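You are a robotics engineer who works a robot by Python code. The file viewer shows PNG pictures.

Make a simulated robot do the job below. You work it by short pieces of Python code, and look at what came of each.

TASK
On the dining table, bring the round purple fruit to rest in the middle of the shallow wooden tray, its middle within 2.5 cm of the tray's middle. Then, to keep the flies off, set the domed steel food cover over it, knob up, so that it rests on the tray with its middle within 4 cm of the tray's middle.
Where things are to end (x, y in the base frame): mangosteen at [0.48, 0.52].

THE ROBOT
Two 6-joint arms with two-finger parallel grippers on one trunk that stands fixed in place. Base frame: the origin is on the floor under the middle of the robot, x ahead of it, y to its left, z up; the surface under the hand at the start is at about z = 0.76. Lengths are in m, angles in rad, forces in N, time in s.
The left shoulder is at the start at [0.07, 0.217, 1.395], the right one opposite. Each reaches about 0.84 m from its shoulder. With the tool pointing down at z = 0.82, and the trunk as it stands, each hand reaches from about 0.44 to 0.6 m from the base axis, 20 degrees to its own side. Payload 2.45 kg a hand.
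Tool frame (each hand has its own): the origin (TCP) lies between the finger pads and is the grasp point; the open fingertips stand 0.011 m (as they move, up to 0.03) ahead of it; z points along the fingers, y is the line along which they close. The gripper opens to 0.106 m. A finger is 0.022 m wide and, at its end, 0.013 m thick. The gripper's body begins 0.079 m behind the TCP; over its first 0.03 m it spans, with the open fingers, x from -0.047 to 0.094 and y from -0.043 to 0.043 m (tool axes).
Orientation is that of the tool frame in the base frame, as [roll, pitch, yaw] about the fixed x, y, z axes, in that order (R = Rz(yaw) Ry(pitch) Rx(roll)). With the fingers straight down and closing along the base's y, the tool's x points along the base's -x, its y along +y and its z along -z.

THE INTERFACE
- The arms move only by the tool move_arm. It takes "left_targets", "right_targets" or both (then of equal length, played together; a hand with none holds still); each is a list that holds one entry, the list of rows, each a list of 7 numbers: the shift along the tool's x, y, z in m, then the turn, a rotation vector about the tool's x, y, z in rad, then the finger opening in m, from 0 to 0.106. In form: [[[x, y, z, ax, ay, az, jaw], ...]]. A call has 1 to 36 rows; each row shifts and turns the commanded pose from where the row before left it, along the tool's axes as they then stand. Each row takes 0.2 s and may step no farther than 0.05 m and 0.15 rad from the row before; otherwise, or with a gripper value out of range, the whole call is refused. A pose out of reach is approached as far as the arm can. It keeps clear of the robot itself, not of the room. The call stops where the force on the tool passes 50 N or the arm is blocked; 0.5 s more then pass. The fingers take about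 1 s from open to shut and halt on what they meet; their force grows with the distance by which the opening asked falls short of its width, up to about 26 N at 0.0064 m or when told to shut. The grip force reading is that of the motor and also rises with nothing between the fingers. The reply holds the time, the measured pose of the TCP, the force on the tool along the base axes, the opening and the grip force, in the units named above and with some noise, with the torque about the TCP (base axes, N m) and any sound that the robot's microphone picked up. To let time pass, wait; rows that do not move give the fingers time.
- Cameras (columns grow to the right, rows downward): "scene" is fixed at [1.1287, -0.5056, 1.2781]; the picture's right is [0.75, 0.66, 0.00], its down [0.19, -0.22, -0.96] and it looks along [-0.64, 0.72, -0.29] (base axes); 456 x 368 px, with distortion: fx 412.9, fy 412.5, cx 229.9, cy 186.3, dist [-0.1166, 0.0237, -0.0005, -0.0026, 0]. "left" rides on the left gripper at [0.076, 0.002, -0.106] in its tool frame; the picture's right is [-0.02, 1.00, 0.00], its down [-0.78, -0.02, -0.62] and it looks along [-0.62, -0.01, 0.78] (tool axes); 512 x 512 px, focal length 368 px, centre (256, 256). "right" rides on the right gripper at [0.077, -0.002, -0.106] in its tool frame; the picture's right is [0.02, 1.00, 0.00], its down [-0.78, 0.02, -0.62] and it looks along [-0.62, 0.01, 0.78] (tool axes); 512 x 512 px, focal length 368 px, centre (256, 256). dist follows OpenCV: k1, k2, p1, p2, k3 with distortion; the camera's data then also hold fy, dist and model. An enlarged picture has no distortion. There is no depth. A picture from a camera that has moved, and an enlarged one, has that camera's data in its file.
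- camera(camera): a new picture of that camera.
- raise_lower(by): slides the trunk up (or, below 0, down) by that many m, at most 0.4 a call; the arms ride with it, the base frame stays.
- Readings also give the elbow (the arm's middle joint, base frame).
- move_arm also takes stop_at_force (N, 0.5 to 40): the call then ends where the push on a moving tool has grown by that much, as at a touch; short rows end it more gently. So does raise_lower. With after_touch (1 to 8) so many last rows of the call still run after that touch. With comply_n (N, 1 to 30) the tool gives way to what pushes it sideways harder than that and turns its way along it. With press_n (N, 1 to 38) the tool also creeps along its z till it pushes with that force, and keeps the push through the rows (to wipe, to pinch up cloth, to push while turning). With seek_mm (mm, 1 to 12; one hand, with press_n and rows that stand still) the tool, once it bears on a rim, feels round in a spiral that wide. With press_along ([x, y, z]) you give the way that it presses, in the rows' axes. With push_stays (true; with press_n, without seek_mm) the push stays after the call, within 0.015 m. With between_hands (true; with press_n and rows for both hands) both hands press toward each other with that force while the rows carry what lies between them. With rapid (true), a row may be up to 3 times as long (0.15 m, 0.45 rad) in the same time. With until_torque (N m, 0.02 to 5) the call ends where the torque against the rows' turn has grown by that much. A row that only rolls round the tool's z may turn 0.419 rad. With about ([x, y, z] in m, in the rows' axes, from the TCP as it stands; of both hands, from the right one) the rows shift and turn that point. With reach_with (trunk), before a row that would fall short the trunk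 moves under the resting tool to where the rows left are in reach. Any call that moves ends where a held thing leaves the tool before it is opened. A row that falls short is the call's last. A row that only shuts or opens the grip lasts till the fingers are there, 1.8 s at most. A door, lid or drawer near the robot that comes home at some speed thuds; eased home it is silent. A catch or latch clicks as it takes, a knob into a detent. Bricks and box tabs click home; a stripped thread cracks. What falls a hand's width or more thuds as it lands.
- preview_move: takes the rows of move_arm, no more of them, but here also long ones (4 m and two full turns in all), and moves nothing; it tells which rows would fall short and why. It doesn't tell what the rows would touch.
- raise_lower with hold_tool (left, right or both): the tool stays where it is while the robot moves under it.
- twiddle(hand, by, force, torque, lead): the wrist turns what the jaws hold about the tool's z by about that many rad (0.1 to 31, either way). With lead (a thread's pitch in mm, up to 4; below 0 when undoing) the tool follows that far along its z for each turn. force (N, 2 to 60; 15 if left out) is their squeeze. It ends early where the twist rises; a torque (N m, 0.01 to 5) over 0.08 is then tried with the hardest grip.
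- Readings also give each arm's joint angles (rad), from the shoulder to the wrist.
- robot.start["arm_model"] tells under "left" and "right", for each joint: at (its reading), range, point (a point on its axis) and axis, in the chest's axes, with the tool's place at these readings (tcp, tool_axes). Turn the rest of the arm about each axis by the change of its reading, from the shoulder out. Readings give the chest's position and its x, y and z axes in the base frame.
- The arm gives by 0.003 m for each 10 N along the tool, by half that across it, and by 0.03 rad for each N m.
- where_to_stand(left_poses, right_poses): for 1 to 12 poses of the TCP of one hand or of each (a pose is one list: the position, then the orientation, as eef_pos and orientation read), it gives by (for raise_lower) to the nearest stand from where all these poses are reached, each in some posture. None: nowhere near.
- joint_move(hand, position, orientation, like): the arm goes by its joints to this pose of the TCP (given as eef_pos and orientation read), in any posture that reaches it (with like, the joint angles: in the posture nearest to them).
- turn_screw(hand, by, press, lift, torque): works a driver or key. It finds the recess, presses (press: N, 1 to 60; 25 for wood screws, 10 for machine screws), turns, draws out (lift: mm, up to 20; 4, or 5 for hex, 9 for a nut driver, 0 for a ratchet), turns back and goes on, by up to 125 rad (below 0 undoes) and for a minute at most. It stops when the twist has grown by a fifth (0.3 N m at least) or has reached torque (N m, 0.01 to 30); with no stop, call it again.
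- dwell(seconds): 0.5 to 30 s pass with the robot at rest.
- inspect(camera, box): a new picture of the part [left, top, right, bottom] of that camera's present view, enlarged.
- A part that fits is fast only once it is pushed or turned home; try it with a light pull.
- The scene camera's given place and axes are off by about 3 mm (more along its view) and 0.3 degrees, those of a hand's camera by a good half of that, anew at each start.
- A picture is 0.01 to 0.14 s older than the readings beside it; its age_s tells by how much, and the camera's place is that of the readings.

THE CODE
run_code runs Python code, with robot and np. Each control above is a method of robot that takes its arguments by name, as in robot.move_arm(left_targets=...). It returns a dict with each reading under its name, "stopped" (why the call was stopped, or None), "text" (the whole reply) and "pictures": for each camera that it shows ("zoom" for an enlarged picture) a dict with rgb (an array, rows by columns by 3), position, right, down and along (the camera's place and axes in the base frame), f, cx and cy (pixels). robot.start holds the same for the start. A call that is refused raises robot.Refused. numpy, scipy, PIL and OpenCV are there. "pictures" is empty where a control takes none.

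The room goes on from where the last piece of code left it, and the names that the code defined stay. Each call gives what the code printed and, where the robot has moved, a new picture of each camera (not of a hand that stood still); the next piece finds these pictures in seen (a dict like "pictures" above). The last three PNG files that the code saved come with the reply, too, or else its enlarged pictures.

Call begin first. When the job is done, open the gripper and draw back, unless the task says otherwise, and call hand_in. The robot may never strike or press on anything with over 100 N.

Request:
begin()

```text
The code runs in /workdir/runs/start0.
clock: 0.0
left_eef_pos: [0.4065, 0.4225, 1.0788]
left_orientation: [-3.14, -0.001, 3.141]
left_contact_force: [0.3, 0.1, 0.2]
left_ft_torque: [0.0, 0.01, 0.01]
left_width: 0.106
left_finger_force: 0.1
left_joint angles: [-0.105, 1.281, 0.0, 1.925, 1.264, -1.571, 0.339]
left_elbow: [0.091, 0.503, 1.3089]
right_eef_pos: [0.5312, -0.2153, 1.0261]
right_orientation: [-3.14, -0.002, 3.141]
right_contact_force: [0.1, 1.4, 0.2]
right_ft_torque: [-0.04, -0.01, 0.0]
right_width: 0.1059
right_finger_force: 0.0
right_joint angles: [0.438, 0.0, 0.0, 1.56, 0.0, -1.997, 0.0]
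right_elbow: [0.2217, -0.2144, 1.1391]
trunk travel left (down, up): [-0.867, 0.073]
chest position: [0.0038, 0.0022, 1.3951]
chest axes: [[1.0, 0.0, -0.0026], [0.0, 1.0, -0.0011], [0.0026, 0.0011, 1.0]]
at 0 s; pictures: scene, right, left
```

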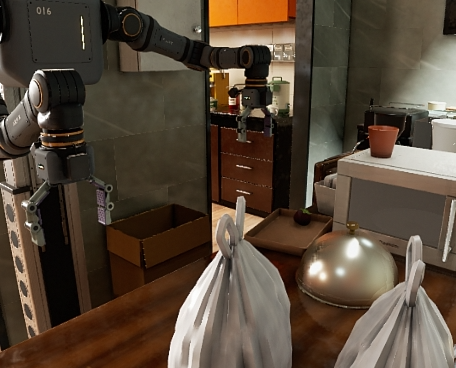

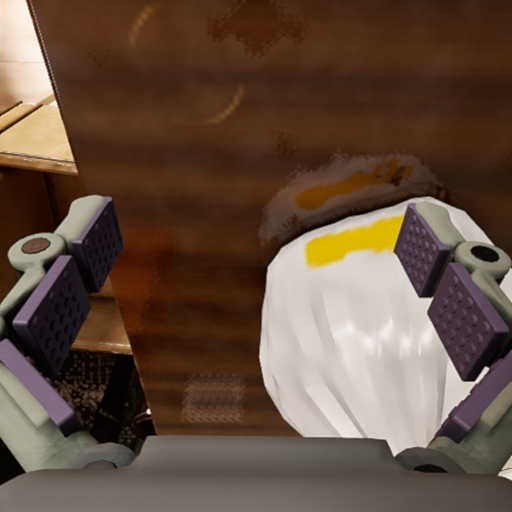

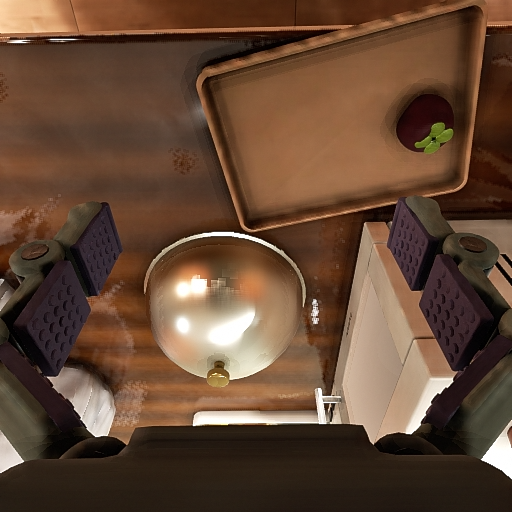

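```python
import numpy as np, cv2
from PIL import Image
s=robot.start
print(s.keys())
for k,p in s['pictures'].items():
    print(k,{a:(b if a!='rgb' else b.shape) for a,b in p.items()})
print(s['arm_model'])
r=robot.inspect(camera='scene',box=[230,170,410,320])
Image.fromarray(r['pictures']['zoom']['rgb']).save('a.png')
print({a:(b if a!='rgb' else b.shape) for a,b in r['pictures']['zoom'].items()})
Image.fromarray(s['pictures']['left']['rgb']).resize((1024,1024),Image.LANCZOS).save('b.png')
Image.fromarray(s['pictures']['scene']['rgb']).resize((1368,1104),Image.LANCZOS).save('c.png')
```

```text
dict_keys(['stopped', 'text', 'clock', 'left_eef_pos', 'left_orientation', 'left_contact_force', 'left_ft_torque', 'left_width', 'left_finger_force', 'left_joint angles', 'left_elbow', 'right_eef_pos', 'right_orientation', 'right_contact_force', 'right_ft_torque', 'right_width', 'right_finger_force', 'right_joint angles', 'right_elbow', 'trunk travel left (down, up)', 'chest position', 'chest axes', 'pictures', 'arm_model'])
scene {'position': array([ 1.1287, -0.5056,  1.2781]), 'right': array([0.7484, 0.6633, 0.    ]), 'down': array([ 0.1918, -0.2164, -0.9573]), 'along': array([-0.635 ,  0.7164, -0.2892]), 'f': 412.9, 'cx': 229.9, 'cy': 186.3, 'fy': 412.5, 'dist': array([-0.1166,  0.0237, -0.0005, -0.0026,  0.    ]), 'model': 'radial', 'age_s': 0.038, 'rgb': (368, 456, 3)}
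right {'position': array([ 0.4554, -0.218 ,  1.1333]), 'right': array([-0.0208,  0.9998, -0.0015]), 'down': array([0.7835, 0.0172, 0.6211]), 'along': array([ 0.6211,  0.0117, -0.7837]), 'f': 367.9, 'cx': 256.0, 'cy': 256.0, 'age_s': 0.051, 'rgb': (512, 512, 3)}
left {'position': array([0.3302, 0.4238, 1.1851]), 'right': array([ 0.0199,  0.9998, -0.0011]), 'down': array([ 0.784 , -0.0149,  0.6206]), 'along': array([ 0.6205, -0.0133, -0.7842]), 'f': 367.9, 'cx': 256.0, 'cy': 256.0, 'age_s': 0.053, 'rgb': (512, 512, 3)}
{'left': {'at': [-0.10455, 1.28125, 0.0, 1.9244, 1.26344, -1.5708, 0.3379], 'range': [[-1.15192, 2.96706], [-0.40143, 2.56563], [0.0, 0.0], [0.03491, 2.51327], [-2.86234, 2.86234], [-2.00713, 0.95993], [-3.00197, 3.00197]], 'point': [[0.0663, 0.1461, 0.0008], [0.0663, 0.2151, 0.0009], [0.0637, 0.3007, -0.0244], [0.0871, 0.5004, -0.0864], [0.1938, 0.4927, -0.095], [0.4006, 0.42, -0.0945], [0.4008, 0.42, -0.1495]], 'axis': [[0.0, -1.0, -0.0011], [0.9948, 0.0001, -0.1018], [0.0, 0.0, 0.0], [-0.0976, -0.2845, -0.9537], [-0.9433, 0.3319, -0.0025], [-0.3319, -0.9433, -0.0019], [-0.003, -0.0009, 1.0]], 'slides': [False, False, False, False, False, False, False], 'tcp': [0.4013, 0.4202, -0.3115], 'tool_axes': [[-1.0, 0.0005, -0.003], [0.0005, 1.0, 0.0009], [0.003, 0.0009, -1.0]]}, 'right': {'at': [0.43825, 0.0, 0.0, 1.56015, 0.0, -1.99666, 0.0], 'range': [[-1.15192, 2.96706], [-0.40143, 2.56563], [0.0, 0.0], [0.03491, 2.51327], [-2.86234, 2.86234], [-2.00713, 0.95993], [-3.00197, 3.00197]], 'point': [[0.0663, -0.1493, 0.0004], [0.0663, -0.2183, 0.0004], [0.1044, -0.2182, -0.0804], [0.2201, -0.218, -0.2561], [0.3262, -0.218, -0.24], [0.5254, -0.2181, -0.1485], [0.5257, -0.2181, -0.2035]], 'axis': [[0.0, -1.0, -0.0011], [-0.9044, 0.0005, -0.4268], [0.0, 0.0, 0.0], [0.0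, -1.0, -0.0011], [0.9088, -0.0005, 0.4171], [0.0, -1.0, -0.0012], [0.0044, 0.0012, -1.0]], 'slides': [False, False, False, False, False, False, False], 'tcp': [0.5264, -0.2179, -0.3655], 'tool_axes': [[-1.0, -0.0001, -0.0044], [-0.0001, 1.0, 0.0012], [0.0044, 0.0012, -1.0]]}}
{'position': array([ 1.1287, -0.5056,  1.2781]), 'right': array([0.7484, 0.6633, 0.    ]), 'down': array([ 0.1918, -0.2164, -0.9573]), 'along': array([-0.635 ,  0.7164, -0.2892]), 'f': 986.8, 'cx': 3.8, 'cy': 39.9, 'age_s': 0.038, 'rgb': (373, 456, 3)}
at 0 s; pictures: a.png, b.png, c.png
```

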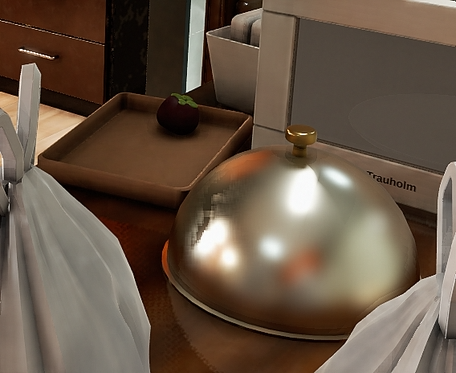

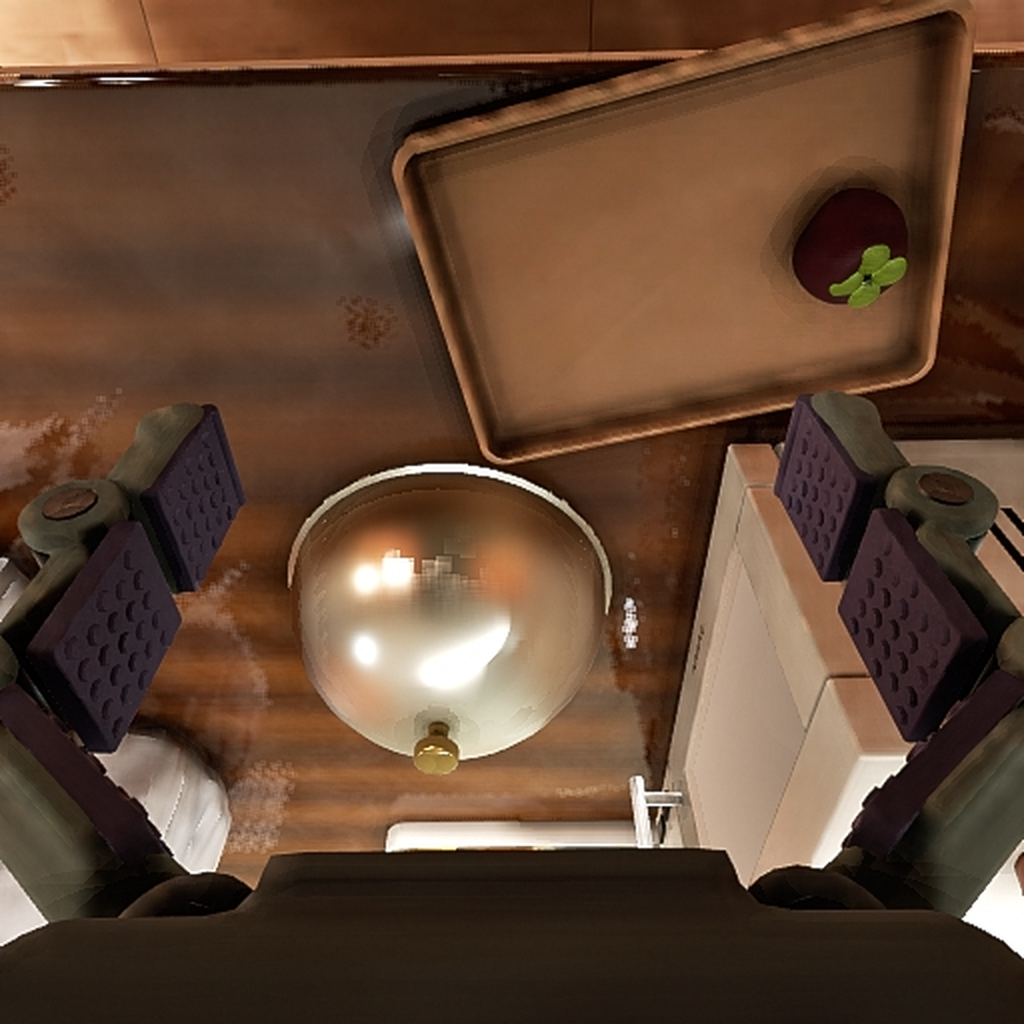

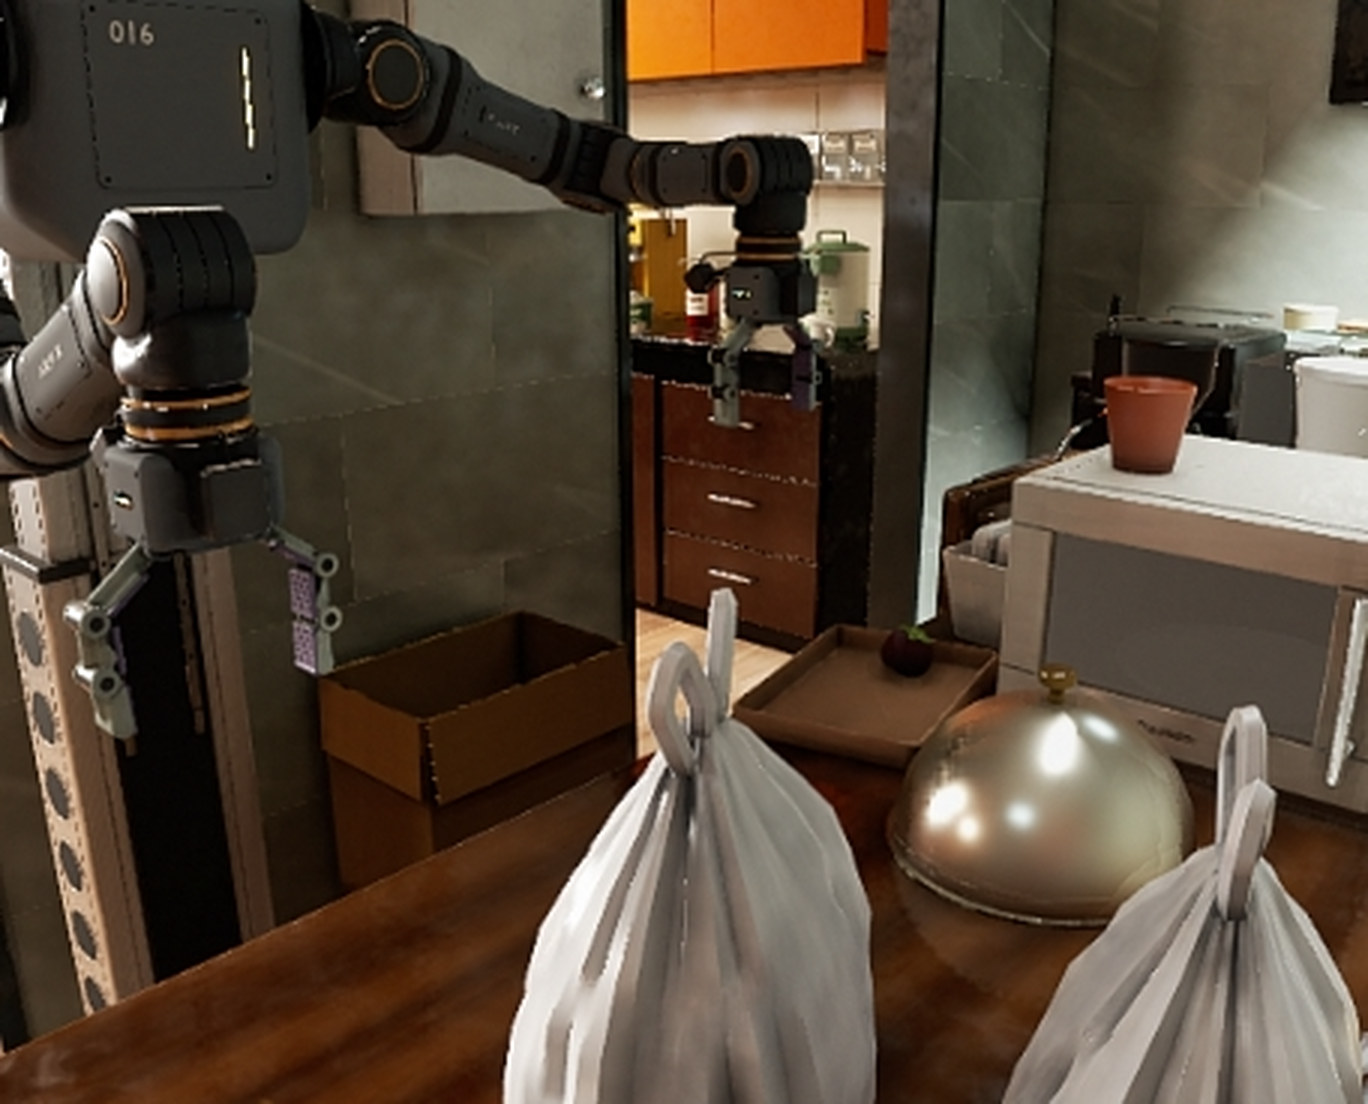

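```python
from scipy.spatial.transform import Rotation as Rot
def ray(p,u,v):
    if 'dist' in p and p.get('dist') is not None:
        K=np.array([[p['f'],0,p['cx']],[0,p.get('fy',p['f']),p['cy']],[0,0,1]])
        x,y=cv2.undistortPoints(np.array([[[u,v]]],float),K,np.array(p['dist']))[0,0]
    else:
        x=(u-p['cx'])/p['f'];y=(v-p['cy'])/p['f']
    d=np.array(p['along'])+x*np.array(p['right'])+y*np.array(p['down'])
    return np.array(p['position']),d/np.linalg.norm(d)
def onz(p,u,v,z):
    o,d=ray(p,u,v);return o+d*(z-o[2])/d[2]
def tri(*obs):
    A=np.zeros((3,3));b=np.zeros(3);R=[]
    for p,u,v in obs:
        o,d=ray(p,u,v);M=np.eye(3)-np.outer(d,d);A+=M;b+=M@o;R.append((o,M))
    X=np.linalg.solve(A,b)
    return X.round(4),[round(float(np.linalg.norm(M@(X-o))),4) for o,M in R]
def proj(p,X):
    d=np.array(X)-p['position'];x=d@p['right']/(d@p['along']);y=d@p['down']/(d@p['along'])
    if p.get('dist') is not None:
        k1,k2,p1,p2,k3=p['dist'];r2=x*x+y*y;f=1+k1*r2+k2*r2*r2
        x,y=x*f+2*p1*x*y+p2*(r2+2*x*x),y*f+p1*(r2+2*y*y)+2*p2*x*y
    return np.array([p['cx']+p['f']*x,p['cy']+p.get('fy',p['f'])*y])
L0=s['pictures']['left'];S0=s['pictures']['scene'];Z0=r['pictures']['zoom']
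print('knob top',tri((L0,218,379),(Z0,301,130)))
print('fruit',tri((L0,425,123),(Z0,178,115)))
print('stem',tri((L0,434,139),(Z0,184,97)))
print('tray corner near robot, -y',tri((L0,199,73),(Z0,39,158)))
print('tray corner far, -y',tri((L0,246,229),(Z0,180,191)))
print('tray corner far +y',tri((L0,464,187),(Z0,252,117)))
print('tray corner near +y',tri((L0,483,2),(Z0,121,93)))
print('mw top corner',tri((S0,338,160),(L0,415,340)))
for uv in [(145,290),(225,232),(305,300)]: print(onz(L0,*uv,0.765))
print(onz(L0,365,222,0.76), onz(L0,330,400,0.76))
```

```text
knob top (array([0.7474, 0.3662, 0.9119]), [0.0, 0.0])
fruit (array([0.4668, 0.6018, 0.7873]), [0.0001, 0.0001])
stem (array([0.4738, 0.603 , 0.8149]), [0.0001, 0.0001])
tray corner near robot, -y (array([0.4139, 0.3654, 0.7854]), [0.0007, 0.0007])
tray corner far, -y (array([0.5972, 0.4029, 0.7867]), [0.0033, 0.0033])
tray corner far +y (array([0.5442, 0.6688, 0.7855]), [0.001, 0.001])
tray corner near +y (array([0.3589, 0.6231, 0.7884]), [0.0018, 0.0018])
mw top corner (array([0.5901, 0.5604, 0.9961]), [0.0156, 0.0156])
[0.72742244 0.24088576 0.765     ]
[0.6194119  0.37459945 0.765     ]
[0.7543174  0.49365439 0.765     ]
[0.60990807 0.56735182 0.76      ] [1.06134725 0.56665041 0.76      ]
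at 0 s; pictures: none, as the robot has not moved
```

```python
def Rof(o): return Rot.from_euler('xyz',o).as_matrix()
def eul(R): return Rot.from_matrix(R).as_euler('xyz')
def Rtool(yaw,tilt=0):
    # yaw: heading (deg) of -tool x (camera behind); tilt: lean of fingers toward heading
    R0=np.diag([-1.,1,-1])
    return Rot.from_euler('z',yaw,degrees=True).as_matrix()@Rot.from_euler('y',-tilt,degrees=True).as_matrix()@R0
print(Rtool(0,30)[:,2])
def pose(p,R): return list(map(float,p))+list(map(float,eul(R)))
tests={'fruit':pose([0.467,0.602,0.79],Rtool(102)),'fruit_b':pose([0.467,0.602,0.79],Rtool(-78)),
'mid':pose([0.48,0.517,0.79],Rtool(102))}
for t in (0,15,20,25,30,35,45):
    tests['knob%d'%t]=pose([0.747,0.366,0.9],Rtool(12,t))
    tests['knobup%d'%t]=pose([0.747,0.366,0.97],Rtool(12,t))
    tests['place%d'%t]=pose([0.48,0.517,0.93],Rtool(30,t))
for k,v in tests.items():
    q=robot.where_to_stand(left_poses=[v]);print(k,q['text'])
```

```text
[ 0.5        0.        -0.8660254]
fruit by: -0.4
fruit_b by: -0.4
mid by: -0.4
knob0 by: None
knobup0 by: None
place0 by: -0.2
knob15 by: None
knobup15 by: None
place15 by: -0.1
knob20 by: None
knobup20 by: None
place20 by: -0.1
knob25 by: None
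knobup25 by: None
place25 by: 0.0
knob30 by: -0.3
knobup30 by: -0.2
place30 by: 0.0
knob35 by: -0.3
knobup35 by: -0.2
place35 by: 0.0
knob45 by: -0.3
knobup45 by: -0.2
place45 by: 0.0
at 0 s; pictures: scene
```

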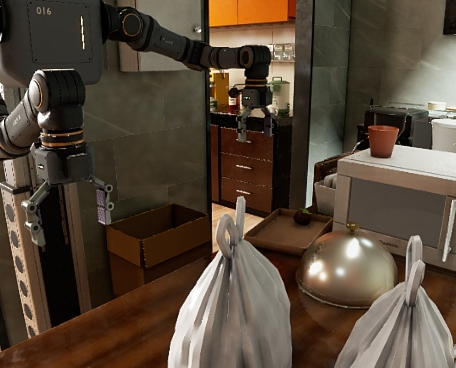

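```python
from scipy.optimize import least_squares
AM=s['arm_model']
def fk(hand,q,chest):
    m=AM[hand];R=np.eye(3);t=np.zeros(3);pts=[]
    for i in range(7):
        a=np.array(m['axis'][i]);p=np.array(m['point'][i])
        pts.append(R@p+t+chest)
        if np.linalg.norm(a)<.5: continue
        Ri=Rot.from_rotvec(a/np.linalg.norm(a)*(q[i]-m['at'][i])).as_matrix()
        t=R@(p-Ri@p)+t;R=R@Ri
    return R@np.array(m['tcp'])+t+chest,R@np.array(m['tool_axes']).T,pts
def ik(hand,p,R,chest,q0):
    rg=np.array(AM[hand]['range']);idx=[0,1,3,4,5,6]
    def f(x):
        q=np.zeros(7);q[idx]=x;P,RR,_=fk(hand,q,chest)
        return np.r_[P-p,0.3*Rot.from_matrix(RR@R.T).as_rotvec()]
    x0=np.clip(np.array(q0)[idx],rg[idx,0]+1e-4,rg[idx,1]-1e-4)
    o=least_squares(f,x0,bounds=(rg[idx,0],rg[idx,1]))
    q=np.zeros(7);q[idx]=o.x
    return q,np.linalg.norm(o.fun)
np.set_printoptions(precision=4,suppress=True,linewidth=150)
ch0=np.array(s['chest position']);qL=np.array(s['left_joint angles']);qR=np.array(s['right_joint angles'])
print(fk('left',qL,ch0)[0])
for dz in (-0.15,-0.2,-0.25,-0.3,-0.35):
    ch=ch0+[0,0,dz];print('dz',dz)
    for n,p,R in [('fruit',[0.467,0.602,0.79],Rtool(102)),('fruit-78',[0.467,0.602,0.79],Rtool(-78)),('fruit102t15',[0.467,0.602,0.79],Rtool(102,15)),('fruit60',[0.467,0.602,0.79],Rtool(60)),('fruitup',[0.467,0.602,0.92],Rtool(102)),('knob30',[0.747,0.366,0.9],Rtool(12,30)),('knob40',[0.747,0.366,0.9],Rtool(12,40)),('knob40up',[0.747,0.366,1.0],Rtool(12,40)),('place40',[0.48,0.517,0.93],Rtool(30,40)),('start',s['left_eef_pos'],Rtool(0))]:
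        q,e=ik('left',np.array(p),R,ch,qL);print('  ',n,q.round(2),round(e,4),fk('left',q,ch)[2][3].round(2))
    q,e=ik('right',np.array(s['right_eef_pos']),Rtool(0),ch,qL*[1,1,1,1,-1,1,-1]);print('  right',q.round(2),round(e,4),fk('right',q,ch)[2][3].round(2))
```

```text
[0.4049 0.422  1.0835]
dz -0.15
   fruit [ 0.54  0.75  0.    0.71  0.63 -1.43  1.23] 0.0 [0.21 0.42 1.08]
   fruit-78 [ 0.54  0.75  0.    0.71  0.64 -1.43 -1.91] 0.0 [0.21 0.42 1.08]
   fruit102t15 [ 0.42  0.7   0.    0.94  0.37 -1.44  1.42] 0.0 [0.19 0.41 1.05]
   fruit60 [ 0.54  0.75  0.    0.71  0.63 -1.43  0.49] 0.0 [0.21 0.42 1.08]
   fruitup [ 0.49  0.94  0.    1.07  0.8  -1.74  1.38] 0.0 [0.18 0.46 1.1 ]
   knob30 [ 0.94  0.22  0.    0.66  0.11 -1.1   0.04] 0.0 [0.32 0.28 1.1 ]
   knob40 [ 0.76  0.23  0.    0.92  0.12 -0.99  0.08] 0.0 [0.29 0.29 1.06]
   knob40up [ 0.83  0.26  0.    1.1   0.13 -1.25  0.08] 0.0 [0.3  0.29 1.07]
   place40 [-0.47  1.57  0.    1.9   0.65 -0.83  1.34] 0.018 [0.1  0.51 1.23]
   start [ 0.16  1.54  0.    1.95  1.61 -1.74  0.39] 0.0 [0.1  0.51 1.24]
  right [ 0.59 -0.01  0.    1.59 -0.01 -2.01 -0.  ] 0.0956 [ 0.26 -0.21  1.02]
dz -0.2
   fruit [ 0.48  0.83  0.    0.9   0.71 -1.56  1.3 ] 0.0 [0.19 0.44 1.03]
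   fruit-78 [ 0.48  0.83  0.    0.9   0.71 -1.56 -1.84] 0.0 [0.19 0.44 1.03]
   fruit102t15 [ 0.39  0.77  0.    1.09  0.44 -1.58  1.45] 0.0 [0.18 0.43 1.01]
   fruit60 [ 0.48  0.83  0.    0.9   0.71 -1.56  0.57] 0.0 [0.19 0.44 1.03]
   fruitup [ 0.54  0.98  0.    1.13  0.83 -1.84  1.4 ] 0.0 [0.18 0.46 1.07]
   knob30 [ 0.96  0.23  0.    0.8   0.11 -1.24  0.05] 0.0 [0.32 0.29 1.05]
   knob40 [ 0.78  0.25  0.    1.03  0.12 -1.13  0.09] 0.0 [0.29 0.29 1.01]
   knob40up [ 0.9   0.26  0.    1.14  0.13 -1.36  0.08] 0.0 [0.31 0.29 1.04]
   place40 [-0.32  1.57  0.    1.92  0.78 -0.97  1.21] 0.0344 [0.1  0.51 1.19]
   start [ 0.41  1.38  0.    1.93  1.54 -2.01  0.39] 0.0058 [0.12 0.51 1.16]
  right [ 0.46  0.45  0.    1.92  0.74 -2.01  0.31] 0.1301 [ 0.22 -0.35  0.97]
dz -0.25
   fruit [ 0.47  0.9   0.    1.02  0.78 -1.67  1.36] 0.0 [0.18 0.45 1.  ]
   fruit-78 [-1.15  2.24  0.    1.02  2.71 -0.87 -1.93] 0.0001 [0.25 0.45 1.19]
   fruit102t15 [ 0.4   0.84  0.    1.2   0.51 -1.69  1.47] 0.0 [0.17 0.44 0.98]
   fruit60 [ 0.47  0.9   0.    1.02  0.78 -1.67  0.62] 0.0 [0.18 0.45 1.  ]
   fruitup [ 0.64  1.    0.    1.15  0.81 -1.95  1.4 ] 0.0 [0.19 0.47 1.04]
   knob30 [ 1.    0.24  0.    0.87  0.11 -1.36  0.05] 0.0 [0.33 0.29 1.02]
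   knob40 [ 0.83  0.26  0.    1.1   0.13 -1.25  0.08] 0.0 [0.3  0.29 0.97]
   knob40up [ 0.99  0.26  0.    1.14  0.12 -1.45  0.07] 0.0 [0.33 0.3  1.01]
   place40 [-0.15  1.57  0.    1.93  0.91 -1.12  1.1 ] 0.0439 [0.1  0.51 1.14]
   start [ 0.48  1.48  0.    1.93  1.67 -2.01  0.4 ] 0.0219 [0.11 0.51 1.14]
  right [ 0.48  0.74  0.    2.08  1.13 -2.01  0.54] 0.1458 [ 0.2  -0.42  0.96]
dz -0.3
   fruit [ 0.51  0.96  0.    1.1   0.82 -1.78  1.39] 0.0 [0.18 0.46 0.96]
   fruit-78 [-0.95  2.18  0.    1.1   2.52 -0.96 -1.83] 0.0 [0.23 0.46 1.17]
   fruit102t15 [ 0.43  0.9   0.    1.27  0.55 -1.8   1.48] 0.0 [0.18 0.45 0.94]
   fruit60 [ 0.51  0.96  0.    1.1   0.82 -1.78  0.66] 0.0 [0.18 0.46 0.96]
   fruitup [ 0.68  1.05  0.    1.2   0.86 -2.01  1.42] 0.013 [0.19 0.48 1.  ]
   knob30 [ 1.08  0.24  0.    0.9   0.1  -1.46  0.04] 0.0 [0.34 0.29 0.99]
   knob40 [ 0.9   0.26  0.    1.14  0.13 -1.36  0.08] 0.0 [0.31 0.29 0.94]
   knob40up [ 1.1   0.26  0.    1.11  0.1  -1.53  0.05] 0.0 [0.34 0.29 0.99]
   place40 [ 0.02  1.57  0.    1.93  1.02 -1.25  1.  ] 0.0464 [0.1  0.51 1.1 ]
   start [ 0.08  2.26  0.    1.76  2.27 -1.54  0.14] 0.0 [0.08 0.45 1.29]
  right [ 0.55  0.86  0.    2.11  1.3  -2.01  0.64] 0.1603 [ 0.2  -0.44  0.95]
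dz -0.35
   fruit [ 0.58  0.99  0.    1.14  0.83 -1.88  1.4 ] 0.0 [0.18 0.47 0.93]
   fruit-78 [-0.78  2.15  0.    1.14  2.4  -1.08 -1.77] 0.0 [0.21 0.47 1.14]
   fruit102t15 [ 0.51  0.94  0.    1.32  0.57 -1.9   1.47] 0.0 [0.18 0.46 0.91]
   fruit60 [ 0.58  0.99  0.    1.14  0.83 -1.88  0.67] 0.0 [0.18 0.47 0.93]
   fruitup [ 0.65  1.17  0.    1.3   1.03 -2.01  1.5 ] 0.0352 [0.16 0.49 0.97]
   knob30 [ 1.17  0.24  0.    0.88  0.09 -1.54  0.03] 0.0 [0.35 0.29 0.96]
   knob40 [ 0.99  0.26  0.    1.14  0.12 -1.45  0.07] 0.0 [0.33 0.3  0.91]
   knob40up [ 1.23  0.25  0.    1.05  0.08 -1.59  0.04] 0.0 [0.35 0.29 0.98]
   place40 [ 0.18  1.57  0.    1.92  1.1  -1.38  0.91] 0.0423 [0.1  0.51 1.05]
   start [ 0.07  2.4   0.    1.64  2.41 -1.59  0.05] 0.0 [0.08 0.42 1.27]
  right [ 0.64  0.93  0.    2.12  1.42 -2.01  0.7 ] 0.1764 [ 0.2  -0.45  0.92]
at 0 s; pictures: none, as the robot has not moved
```

```python
last=s
def cur(hand): return np.array(last[hand+'_eef_pos']),Rof(last[hand+'_orientation'])
def mkrows(p0,R0,p1,R1,jaw,step=0.03,ang=0.1,nmin=1):
    p1=np.array(p1,float);rv=Rot.from_matrix(R0.T@R1).as_rotvec()
    n=max(nmin,int(np.ceil(np.linalg.norm(p1-p0)/step)),int(np.ceil(np.linalg.norm(rv)/ang)))
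    rows=[];R=R0.copy()
    for i in range(n):
        rows.append(list(map(float,np.r_[R.T@((p1-p0)/n),rv/n,jaw])));R=R@Rot.from_rotvec(rv/n).as_matrix()
    return rows
def show(r,hand='left'):
    print('stopped:',r['stopped'],'| t',r['clock'])
    for k in ('eef_pos','orientation','contact_force','ft_torque','width','finger_force','joint angles'):
        print(' ',k,r.get(hand+'_'+k),end=';')
    print(' chest',r.get('chest position'))
    extra=[l for l in r['text'].split('\n') if not l.startswith(('left_','right_','clock','chest','trunk'))]
    if extra: print('  ',extra)
def goto(hand,p,R,jaw,step=0.03,ang=0.1,still=0,preview=False,**kw):
    global last
    p0,R0=cur(hand)
    if R is None: R=R0
    rows=mkrows(p0,R0,p,R,jaw,step,ang)+[[0,0,0,0,0,0,jaw]]*still
    if preview:
        print(robot.preview_move(**{hand+'_targets':[rows]})['text']);return
    last=robot.move_arm(**{hand+'_targets':[rows]},**kw);show(last,hand);return last
R0p=s['pictures']['right']
for uv in [(265,270),(340,220),(420,200),(262,360)]: print(onz(R0p,*uv,0.79))
goto('right',[0.46,-0.27,1.14],Rtool(-5,35),0.106,preview=True)
print(ik('right',np.array([0.46,-0.27,1.14]),Rtool(-5,35),ch0,qR))
```

```text
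[ 0.7492 -0.2014  0.79  ]
[ 0.6747 -0.1212  0.79  ]
[ 0.6478 -0.0404  0.79  ]
[ 0.9308 -0.1994  0.79  ]
every row is in reach
(array([-0.0437,  0.5735,  0.    ,  2.4017,  0.4014, -1.677 ,  0.4804]), np.float64(5.201147973313063e-10))
at 0 s; pictures: scene
```

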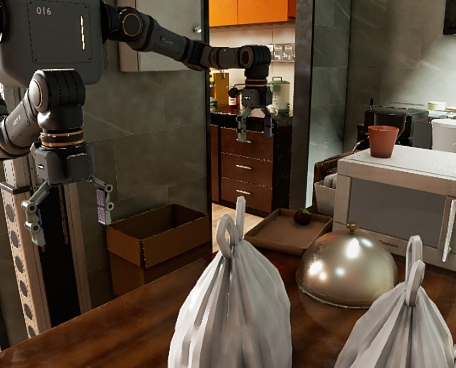

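```python
goto('right',[0.48,-0.27,1.14],Rtool(-5,35),0.106)
last=robot.raise_lower(by=-0.15,hold_tool='left');show(last);show(last,'right')
```

```text
stopped: None | t 2.7
  eef_pos [0.4791, -0.2722, 1.1418];  orientation [3.137, 0.614, 3.053];  contact_force [0.3, -0.4, -0.5];  ft_torque [0.0, -0.06, 0.01];  width 0.1059;  finger_force 0.1;  joint angles [0.021, 0.515, 0.0, 2.344, 0.38, -1.693, 0.421]; chest [0.003, 0.0005, 1.3938]
   ["right joints allow a turn about the tool's z of: [2.443, -3.316]"]
stopped: None | t 4.1
  eef_pos [0.4074, 0.4228, 1.08];  orientation [-3.14, -0.003, 3.141];  contact_force [-0.7, -0.3, -0.1];  ft_torque [-0.02, -0.02, -0.01];  width 0.106;  finger_force 0.0;  joint angles [-0.164, 1.56, 0.0, 1.953, 1.501, -1.424, 0.386]; chest [0.0016, 0.0004, 1.3552]
   ['left hand out of reach, approached as far as the arm can: row 1']
stopped: None | t 4.1
  eef_pos [0.4794, -0.2722, 1.1028];  orientation [3.137, 0.614, 3.054];  contact_force [0.1, -0.2, 0.4];  ft_torque [-0.01, 0.04, 0.01];  width 0.1059;  finger_force 0.0;  joint angles [0.019, 0.522, 0.0, 2.346, 0.384, -1.689, 0.424]; chest [0.0016, 0.0004, 1.3552]
   ['left hand out of reach, approached as far as the arm can: row 1']
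at 4 s; pictures: scene, right
```

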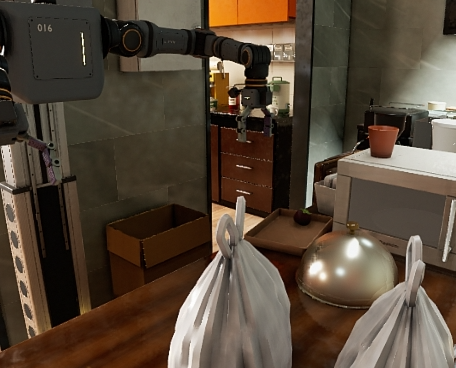

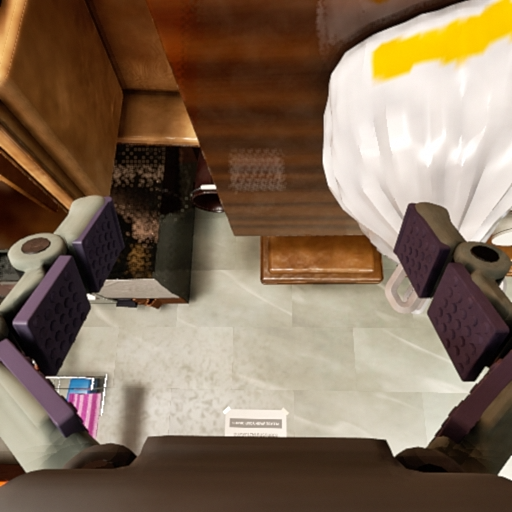

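```python
last=robot.raise_lower(by=-0.13);show(last);show(last,'right')
c=robot.camera(camera='left');L1=c['pictures']['left']
Image.fromarray(L1['rgb']).resize((1024,1024),Image.LANCZOS).save('a.png')
```

```text
stopped: None | t 6.3
  eef_pos [0.4066, 0.4226, 0.9504];  orientation [-3.14, -0.003, 3.141];  contact_force [-0.8, -0.1, -0.2];  ft_torque [-0.02, 0.01, 0.0];  width 0.106;  finger_force 0.1;  joint angles [-0.166, 1.571, 0.0, 1.951, 1.51, -1.417, 0.384]; chest [0.0022, 0.0005, 1.2252]
stopped: None | t 6.3
  eef_pos [0.4797, -0.2725, 0.9717];  orientation [3.135, 0.614, 3.054];  contact_force [-0.1, -0.5, -0.1];  ft_torque [0.02, 0.03, -0.02];  width 0.1059;  finger_force 0.0;  joint angles [0.021, 0.52, 0.0, 2.346, 0.386, -1.693, 0.426]; chest [0.0022, 0.0005, 1.2252]
at 6 s; pictures: scene, right, left, a.png
```

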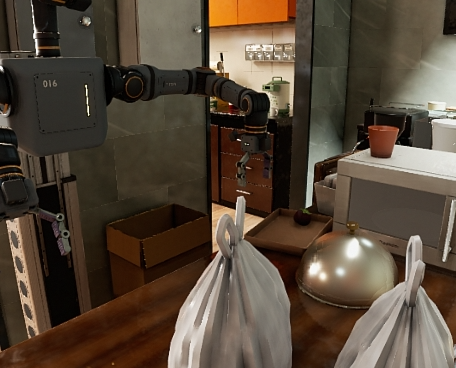

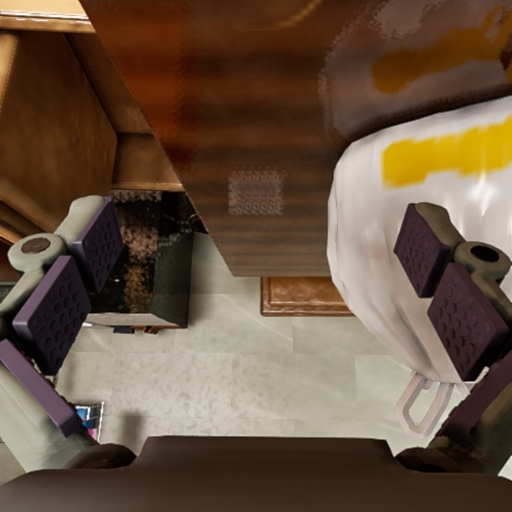

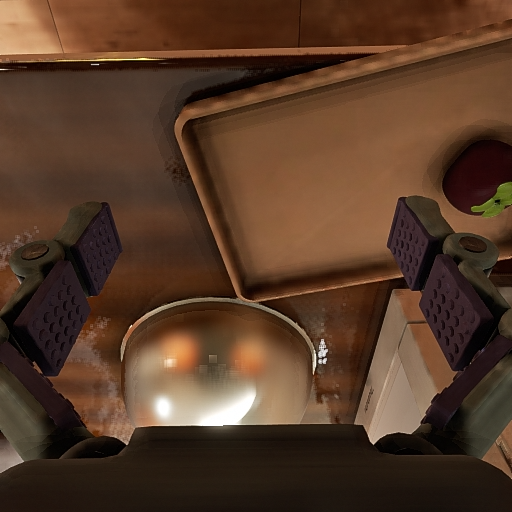

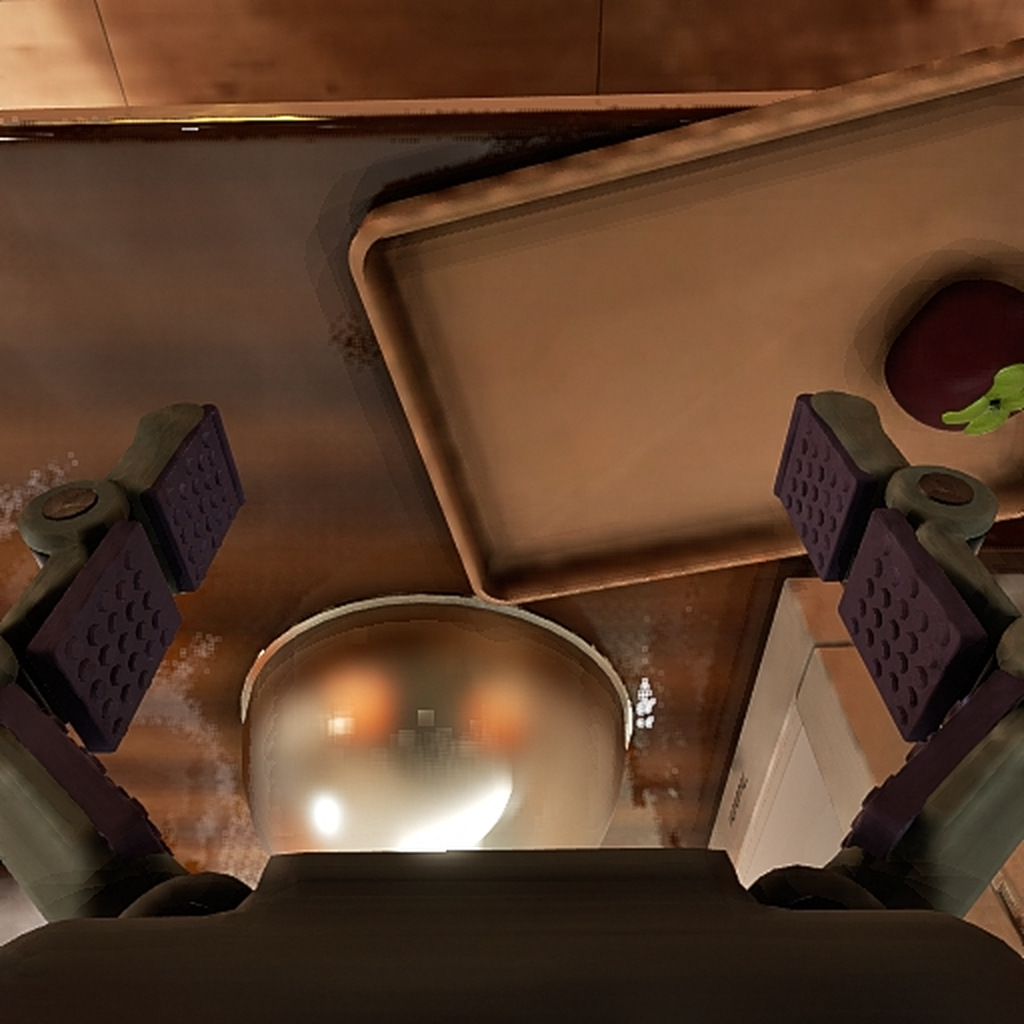

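```python
goto('left',[0.478,0.52,0.93],Rtool(102),0.106,preview=True)
ch=np.array(last['chest position'])
print(ik('left',np.array([0.478,0.52,0.93]),Rtool(102),ch,[0.4,0.9,0,1.2,0.8,-1.6,1.3]))
print(tri((L0,365,222),(L1,392,289)), tri((L0,374,243),(L1,407,323)))
```

```text
every row is in reach
(array([ 0.4221,  0.9009,  0.    ,  1.3784,  0.8459, -1.8718,  1.6231]), np.float64(1.2107338389717657e-13))
(array([0.6076, 0.5653, 0.764 ]), [0.0008, 0.0008]) (array([0.6066, 0.5652, 0.8134]), [0.0006, 0.0006])
at 6 s; pictures: scene
```

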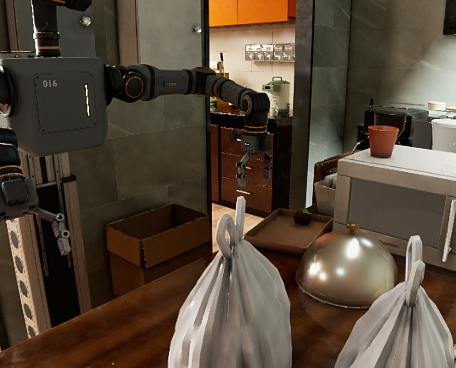

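```python
goto('left',[0.478,0.52,0.93],Rtool(102),0.106,still=2)
c=robot.camera(camera='left');L2=c['pictures']['left']
Image.fromarray(L2['rgb']).resize((1024,1024),Image.LANCZOS).save('a.png')
```

```text
stopped: None | t 11.2
  eef_pos [0.4745, 0.5205, 0.9316];  orientation [3.14, -0.003, -1.363];  contact_force [0.6, -0.1, -0.1];  ft_torque [0.03, 0.03, -0.04];  width 0.106;  finger_force 0.1;  joint angles [0.389, 0.937, 0.0, 1.421, 0.897, -1.868, 1.653]; chest [0.0032, 0.0011, 1.2248]
   ["left joints allow a turn about the tool's z of: [4.538, -1.222]"]
at 11 s; pictures: scene, left, a.png
```

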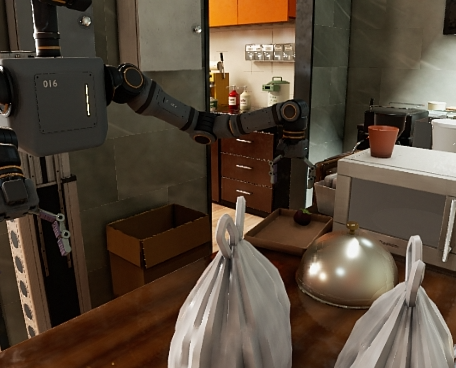

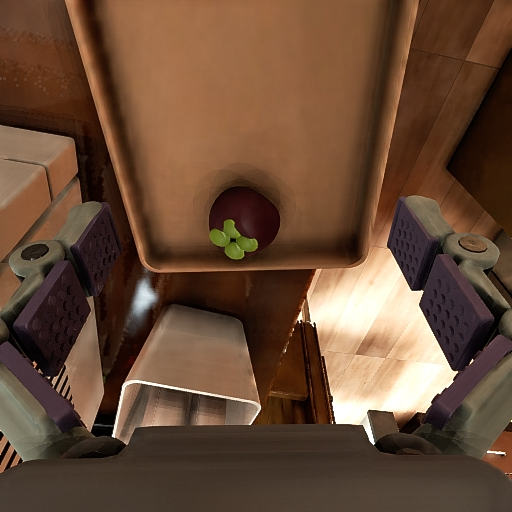

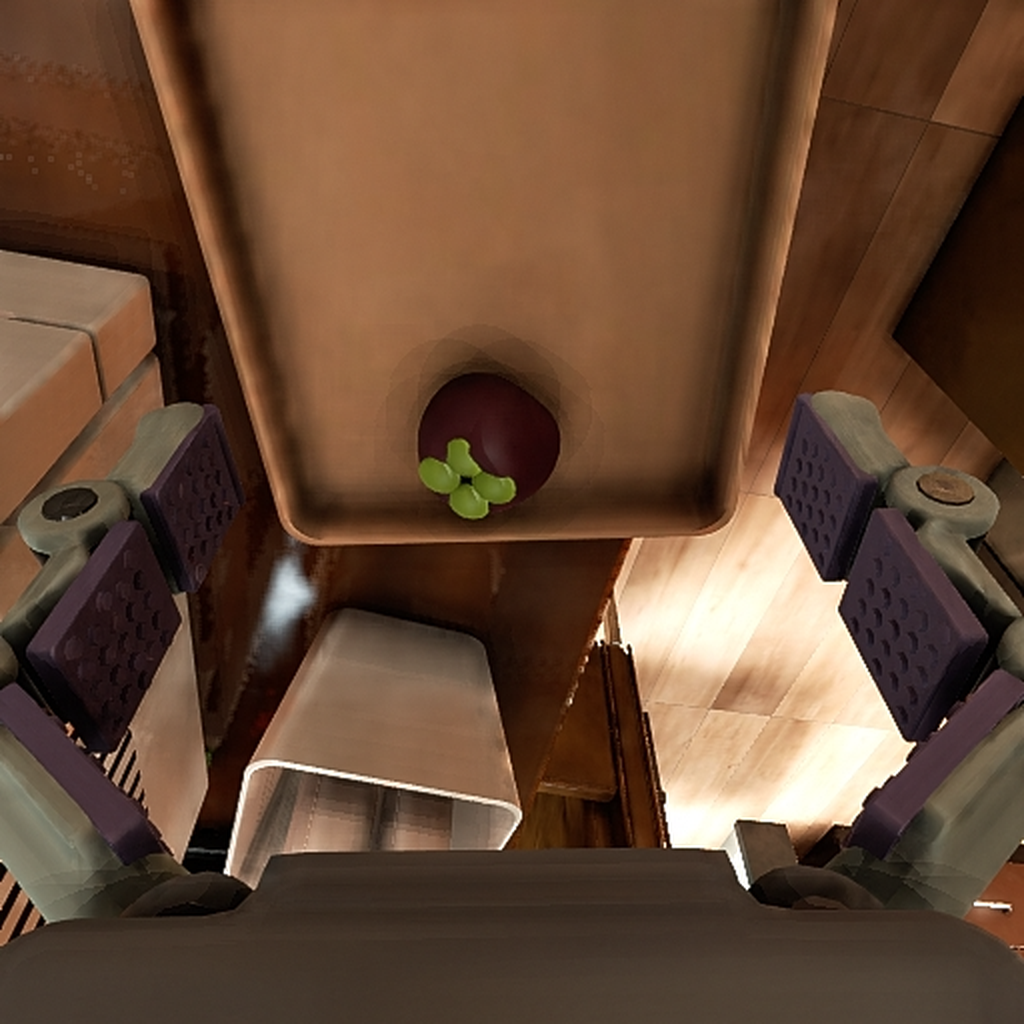

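```python
X,e=tri((L0,425.5,123),(L2,244.5,220),(Z0,178,115));print(X,e)
d=np.linalg.norm(X-L2['position']);print('dia',2*d*35.5/368*(((X-L2['position'])@L2['along'])/d))
print('stem',tri((L0,434,139),(L2,233,240),(L1,498,201)))
print('corner far+y',tri((L0,463,189),(L2,147,268)),'near+y',tri((L0,484,3),(L2,363,264)))
# overlay a rectangle for the tray
def overlay(p,pts,name,sc=2,col=(0,255,0)):
    im=cv2.resize(p['rgb'],None,fx=sc,fy=sc,interpolation=cv2.INTER_CUBIC).copy()
    for X in pts:
        u=(proj(p,X)+0.0)*sc
        if np.all(np.abs(u)<5000): cv2.circle(im,(int(u[0]),int(u[1])),1,col,-1)
    Image.fromarray(im).save(name)
for z in (0.785,0.79):
  print(z)
  for nm,p,uv in [('+x side',L2,(66,0)),('+x side',L2,(139,258)),('-x side',L2,(419,0)),('-x side',L2,(369,252)),('+y',L2,(160,272)),('+y',L2,(345,268)),('-y',L1,(175,132)),('-y',L1,(235,292)),('+x',L1,(258,301)),('+x',L1,(400,278))]:
    P=onz(p,*uv,z);a=np.radians(12);print(nm,P,((P[:2]-[0.48,0.52])@np.array([[np.cos(a),-np.sin(a)],[np.sin(a),np.cos(a)]])))
print('caddy',onz(L2,122,383,0.87),onz(L2,260,405,0.87),onz(L2,170,304,0.76),onz(L2,240,318,0.76))
```

```text
[0.4677 0.6026 0.7872] [0.0009, 0.0019, 0.0011]
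dia 0.05675924638586957
stem (array([0.4767, 0.6077, 0.807 ]), [0.0009, 0.0022, 0.0014])
corner far+y (array([0.5454, 0.6667, 0.7898]), [0.0001, 0.0001]) near+y (array([0.3611, 0.6259, 0.7901]), [0.001, 0.001])
0.785
+x side [0.592  0.4793 0.785 ] [ 0.1011 -0.0631]
+x side [0.5533 0.6606 0.785 ] [0.1009 0.1223]
-x side [0.3973 0.4426 0.785 ] [-0.097  -0.0585]
-x side [0.3583 0.6172 0.785 ] [-0.0988  0.1203]
+y [0.5349 0.6735 0.785 ] [0.0856 0.1388]
+y [0.3727 0.6382 0.785 ] [-0.0804  0.138 ]
-y [0.4248 0.361  0.785 ] [-0.0871 -0.1441]
-y [0.5887 0.3961 0.785 ] [ 0.0806 -0.1438]
+x [0.6021 0.4192 0.785 ] [ 0.0985 -0.124 ]
+x [0.5732 0.5592 0.785 ] [0.0994 0.019 ]
0.79
+x side [0.59   0.4786 0.79  ] [ 0.099  -0.0633]
+x side [0.5521 0.6563 0.79  ] [0.0988 0.1183]
-x side [0.3991 0.4426 0.79  ] [-0.0952 -0.0589]
-x side [0.3609 0.6137 0.79  ] [-0.097   0.1164]
+y [0.534 0.669 0.79 ] [0.0838 0.1345]
+y [0.375  0.6344 0.79  ] [-0.0789  0.1337]
-y [0.423  0.3621 0.79  ] [-0.0885 -0.1426]
-y [0.584  0.3966 0.79  ] [ 0.076  -0.1423]
+x [0.5971 0.4193 0.79  ] [ 0.0936 -0.1229]
+x [0.5687 0.5567 0.79  ] [0.0944 0.0174]
caddy [0.5462 0.7189 0.87  ] [0.4327 0.7308 0.87  ] [0.5276 0.7399 0.76  ] [0.4508 0.7478 0.76  ]
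at 11 s; pictures: none, as the robot has not moved
```

```python
goto('left',[0.468,0.602,0.87],Rtool(102),0.088,step=0.02,still=3)
c=robot.camera(camera='left');L3=c['pictures']['left']
overlay(L3,[[0.4677+0.0275*np.cos(a),0.6026+0.0275*np.sin(a),0.787] for a in np.linspace(0,6.28,40)]+[[0.4677,0.6026,0.787]],'a.png')
```

```text
stopped: None | t 13.0
  eef_pos [0.4683, 0.6004, 0.8713];  orientation [3.14, 0.004, -1.363];  contact_force [-0.2, 0.3, -0.7];  ft_torque [-0.02, 0.0, -0.01];  width 0.088;  finger_force 0.0;  joint angles [0.471, 0.904, 0.0, 1.04, 0.777, -1.684, 1.367]; chest [0.0031, 0.0011, 1.2248]
   ["left joints allow a turn about the tool's z of: [4.363, -1.571]"]
at 13 s; pictures: scene, left, a.png
```

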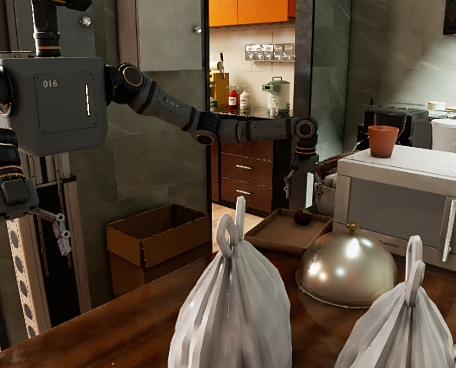

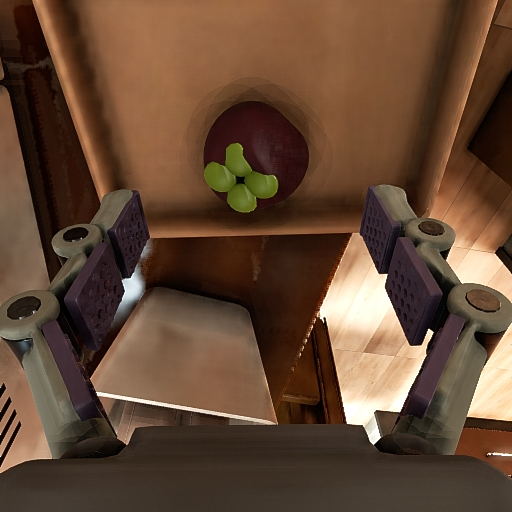

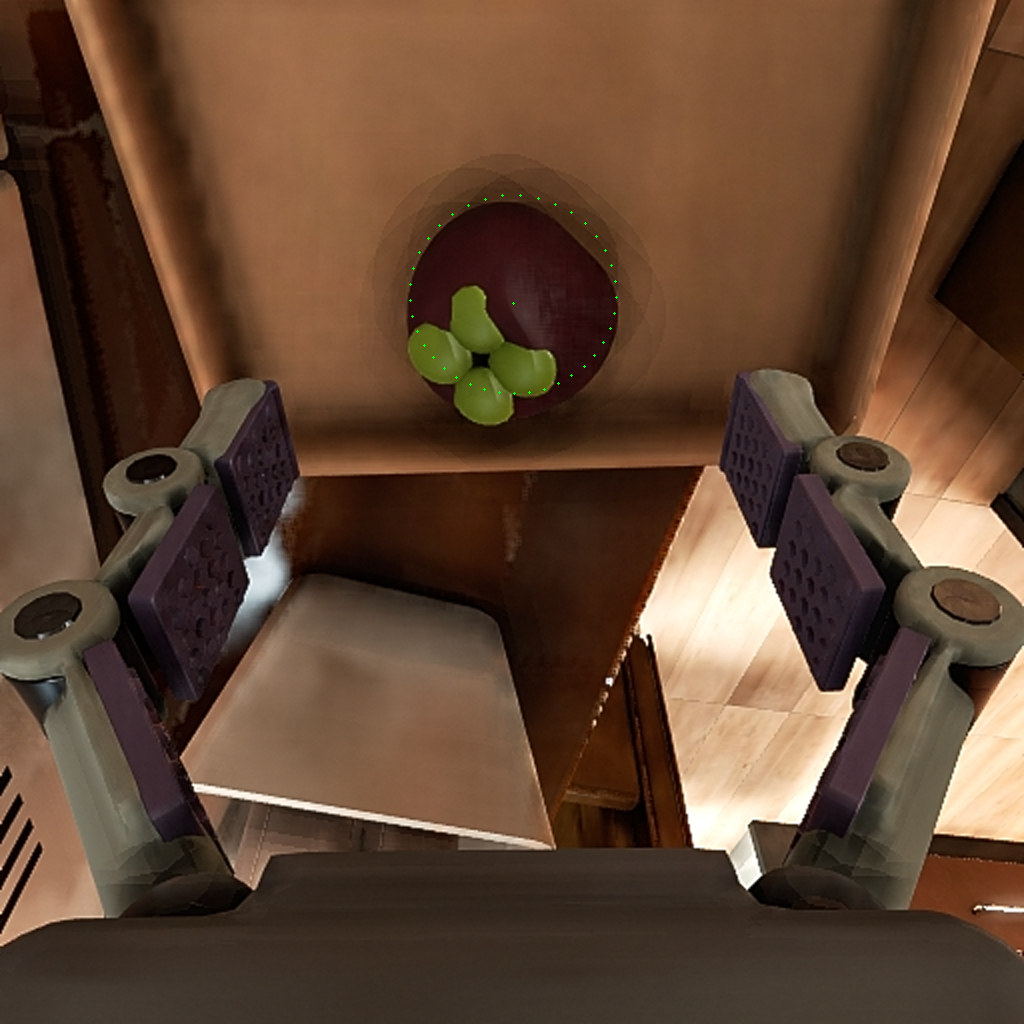

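```python
X,e=tri((L0,425.5,123),(L2,244.5,220),(L3,256.5,156),(Z0,178,115));print(X,e)
goto('left',[0.468,0.604,0.797],Rtool(102),0.088,step=0.01,still=2,stop_at_force=5)
```

```text
[0.4675 0.6035 0.787 ] [0.0011, 0.0019, 0.0015, 0.0014]
stopped: None | t 16.5
  eef_pos [0.471, 0.6053, 0.7967];  orientation [3.139, 0.004, -1.363];  contact_force [-0.7, -0.4, 0.0];  ft_torque [0.0, 0.01, -0.01];  width 0.088;  finger_force 0.1;  joint angles [0.517, 0.794, 0.0, 0.81, 0.665, -1.508, 1.265]; chest [0.0033, 0.0012, 1.2248]
   ["left joints allow a turn about the tool's z of: [4.189, -1.745]"]
at 17 s; pictures: scene, left
```

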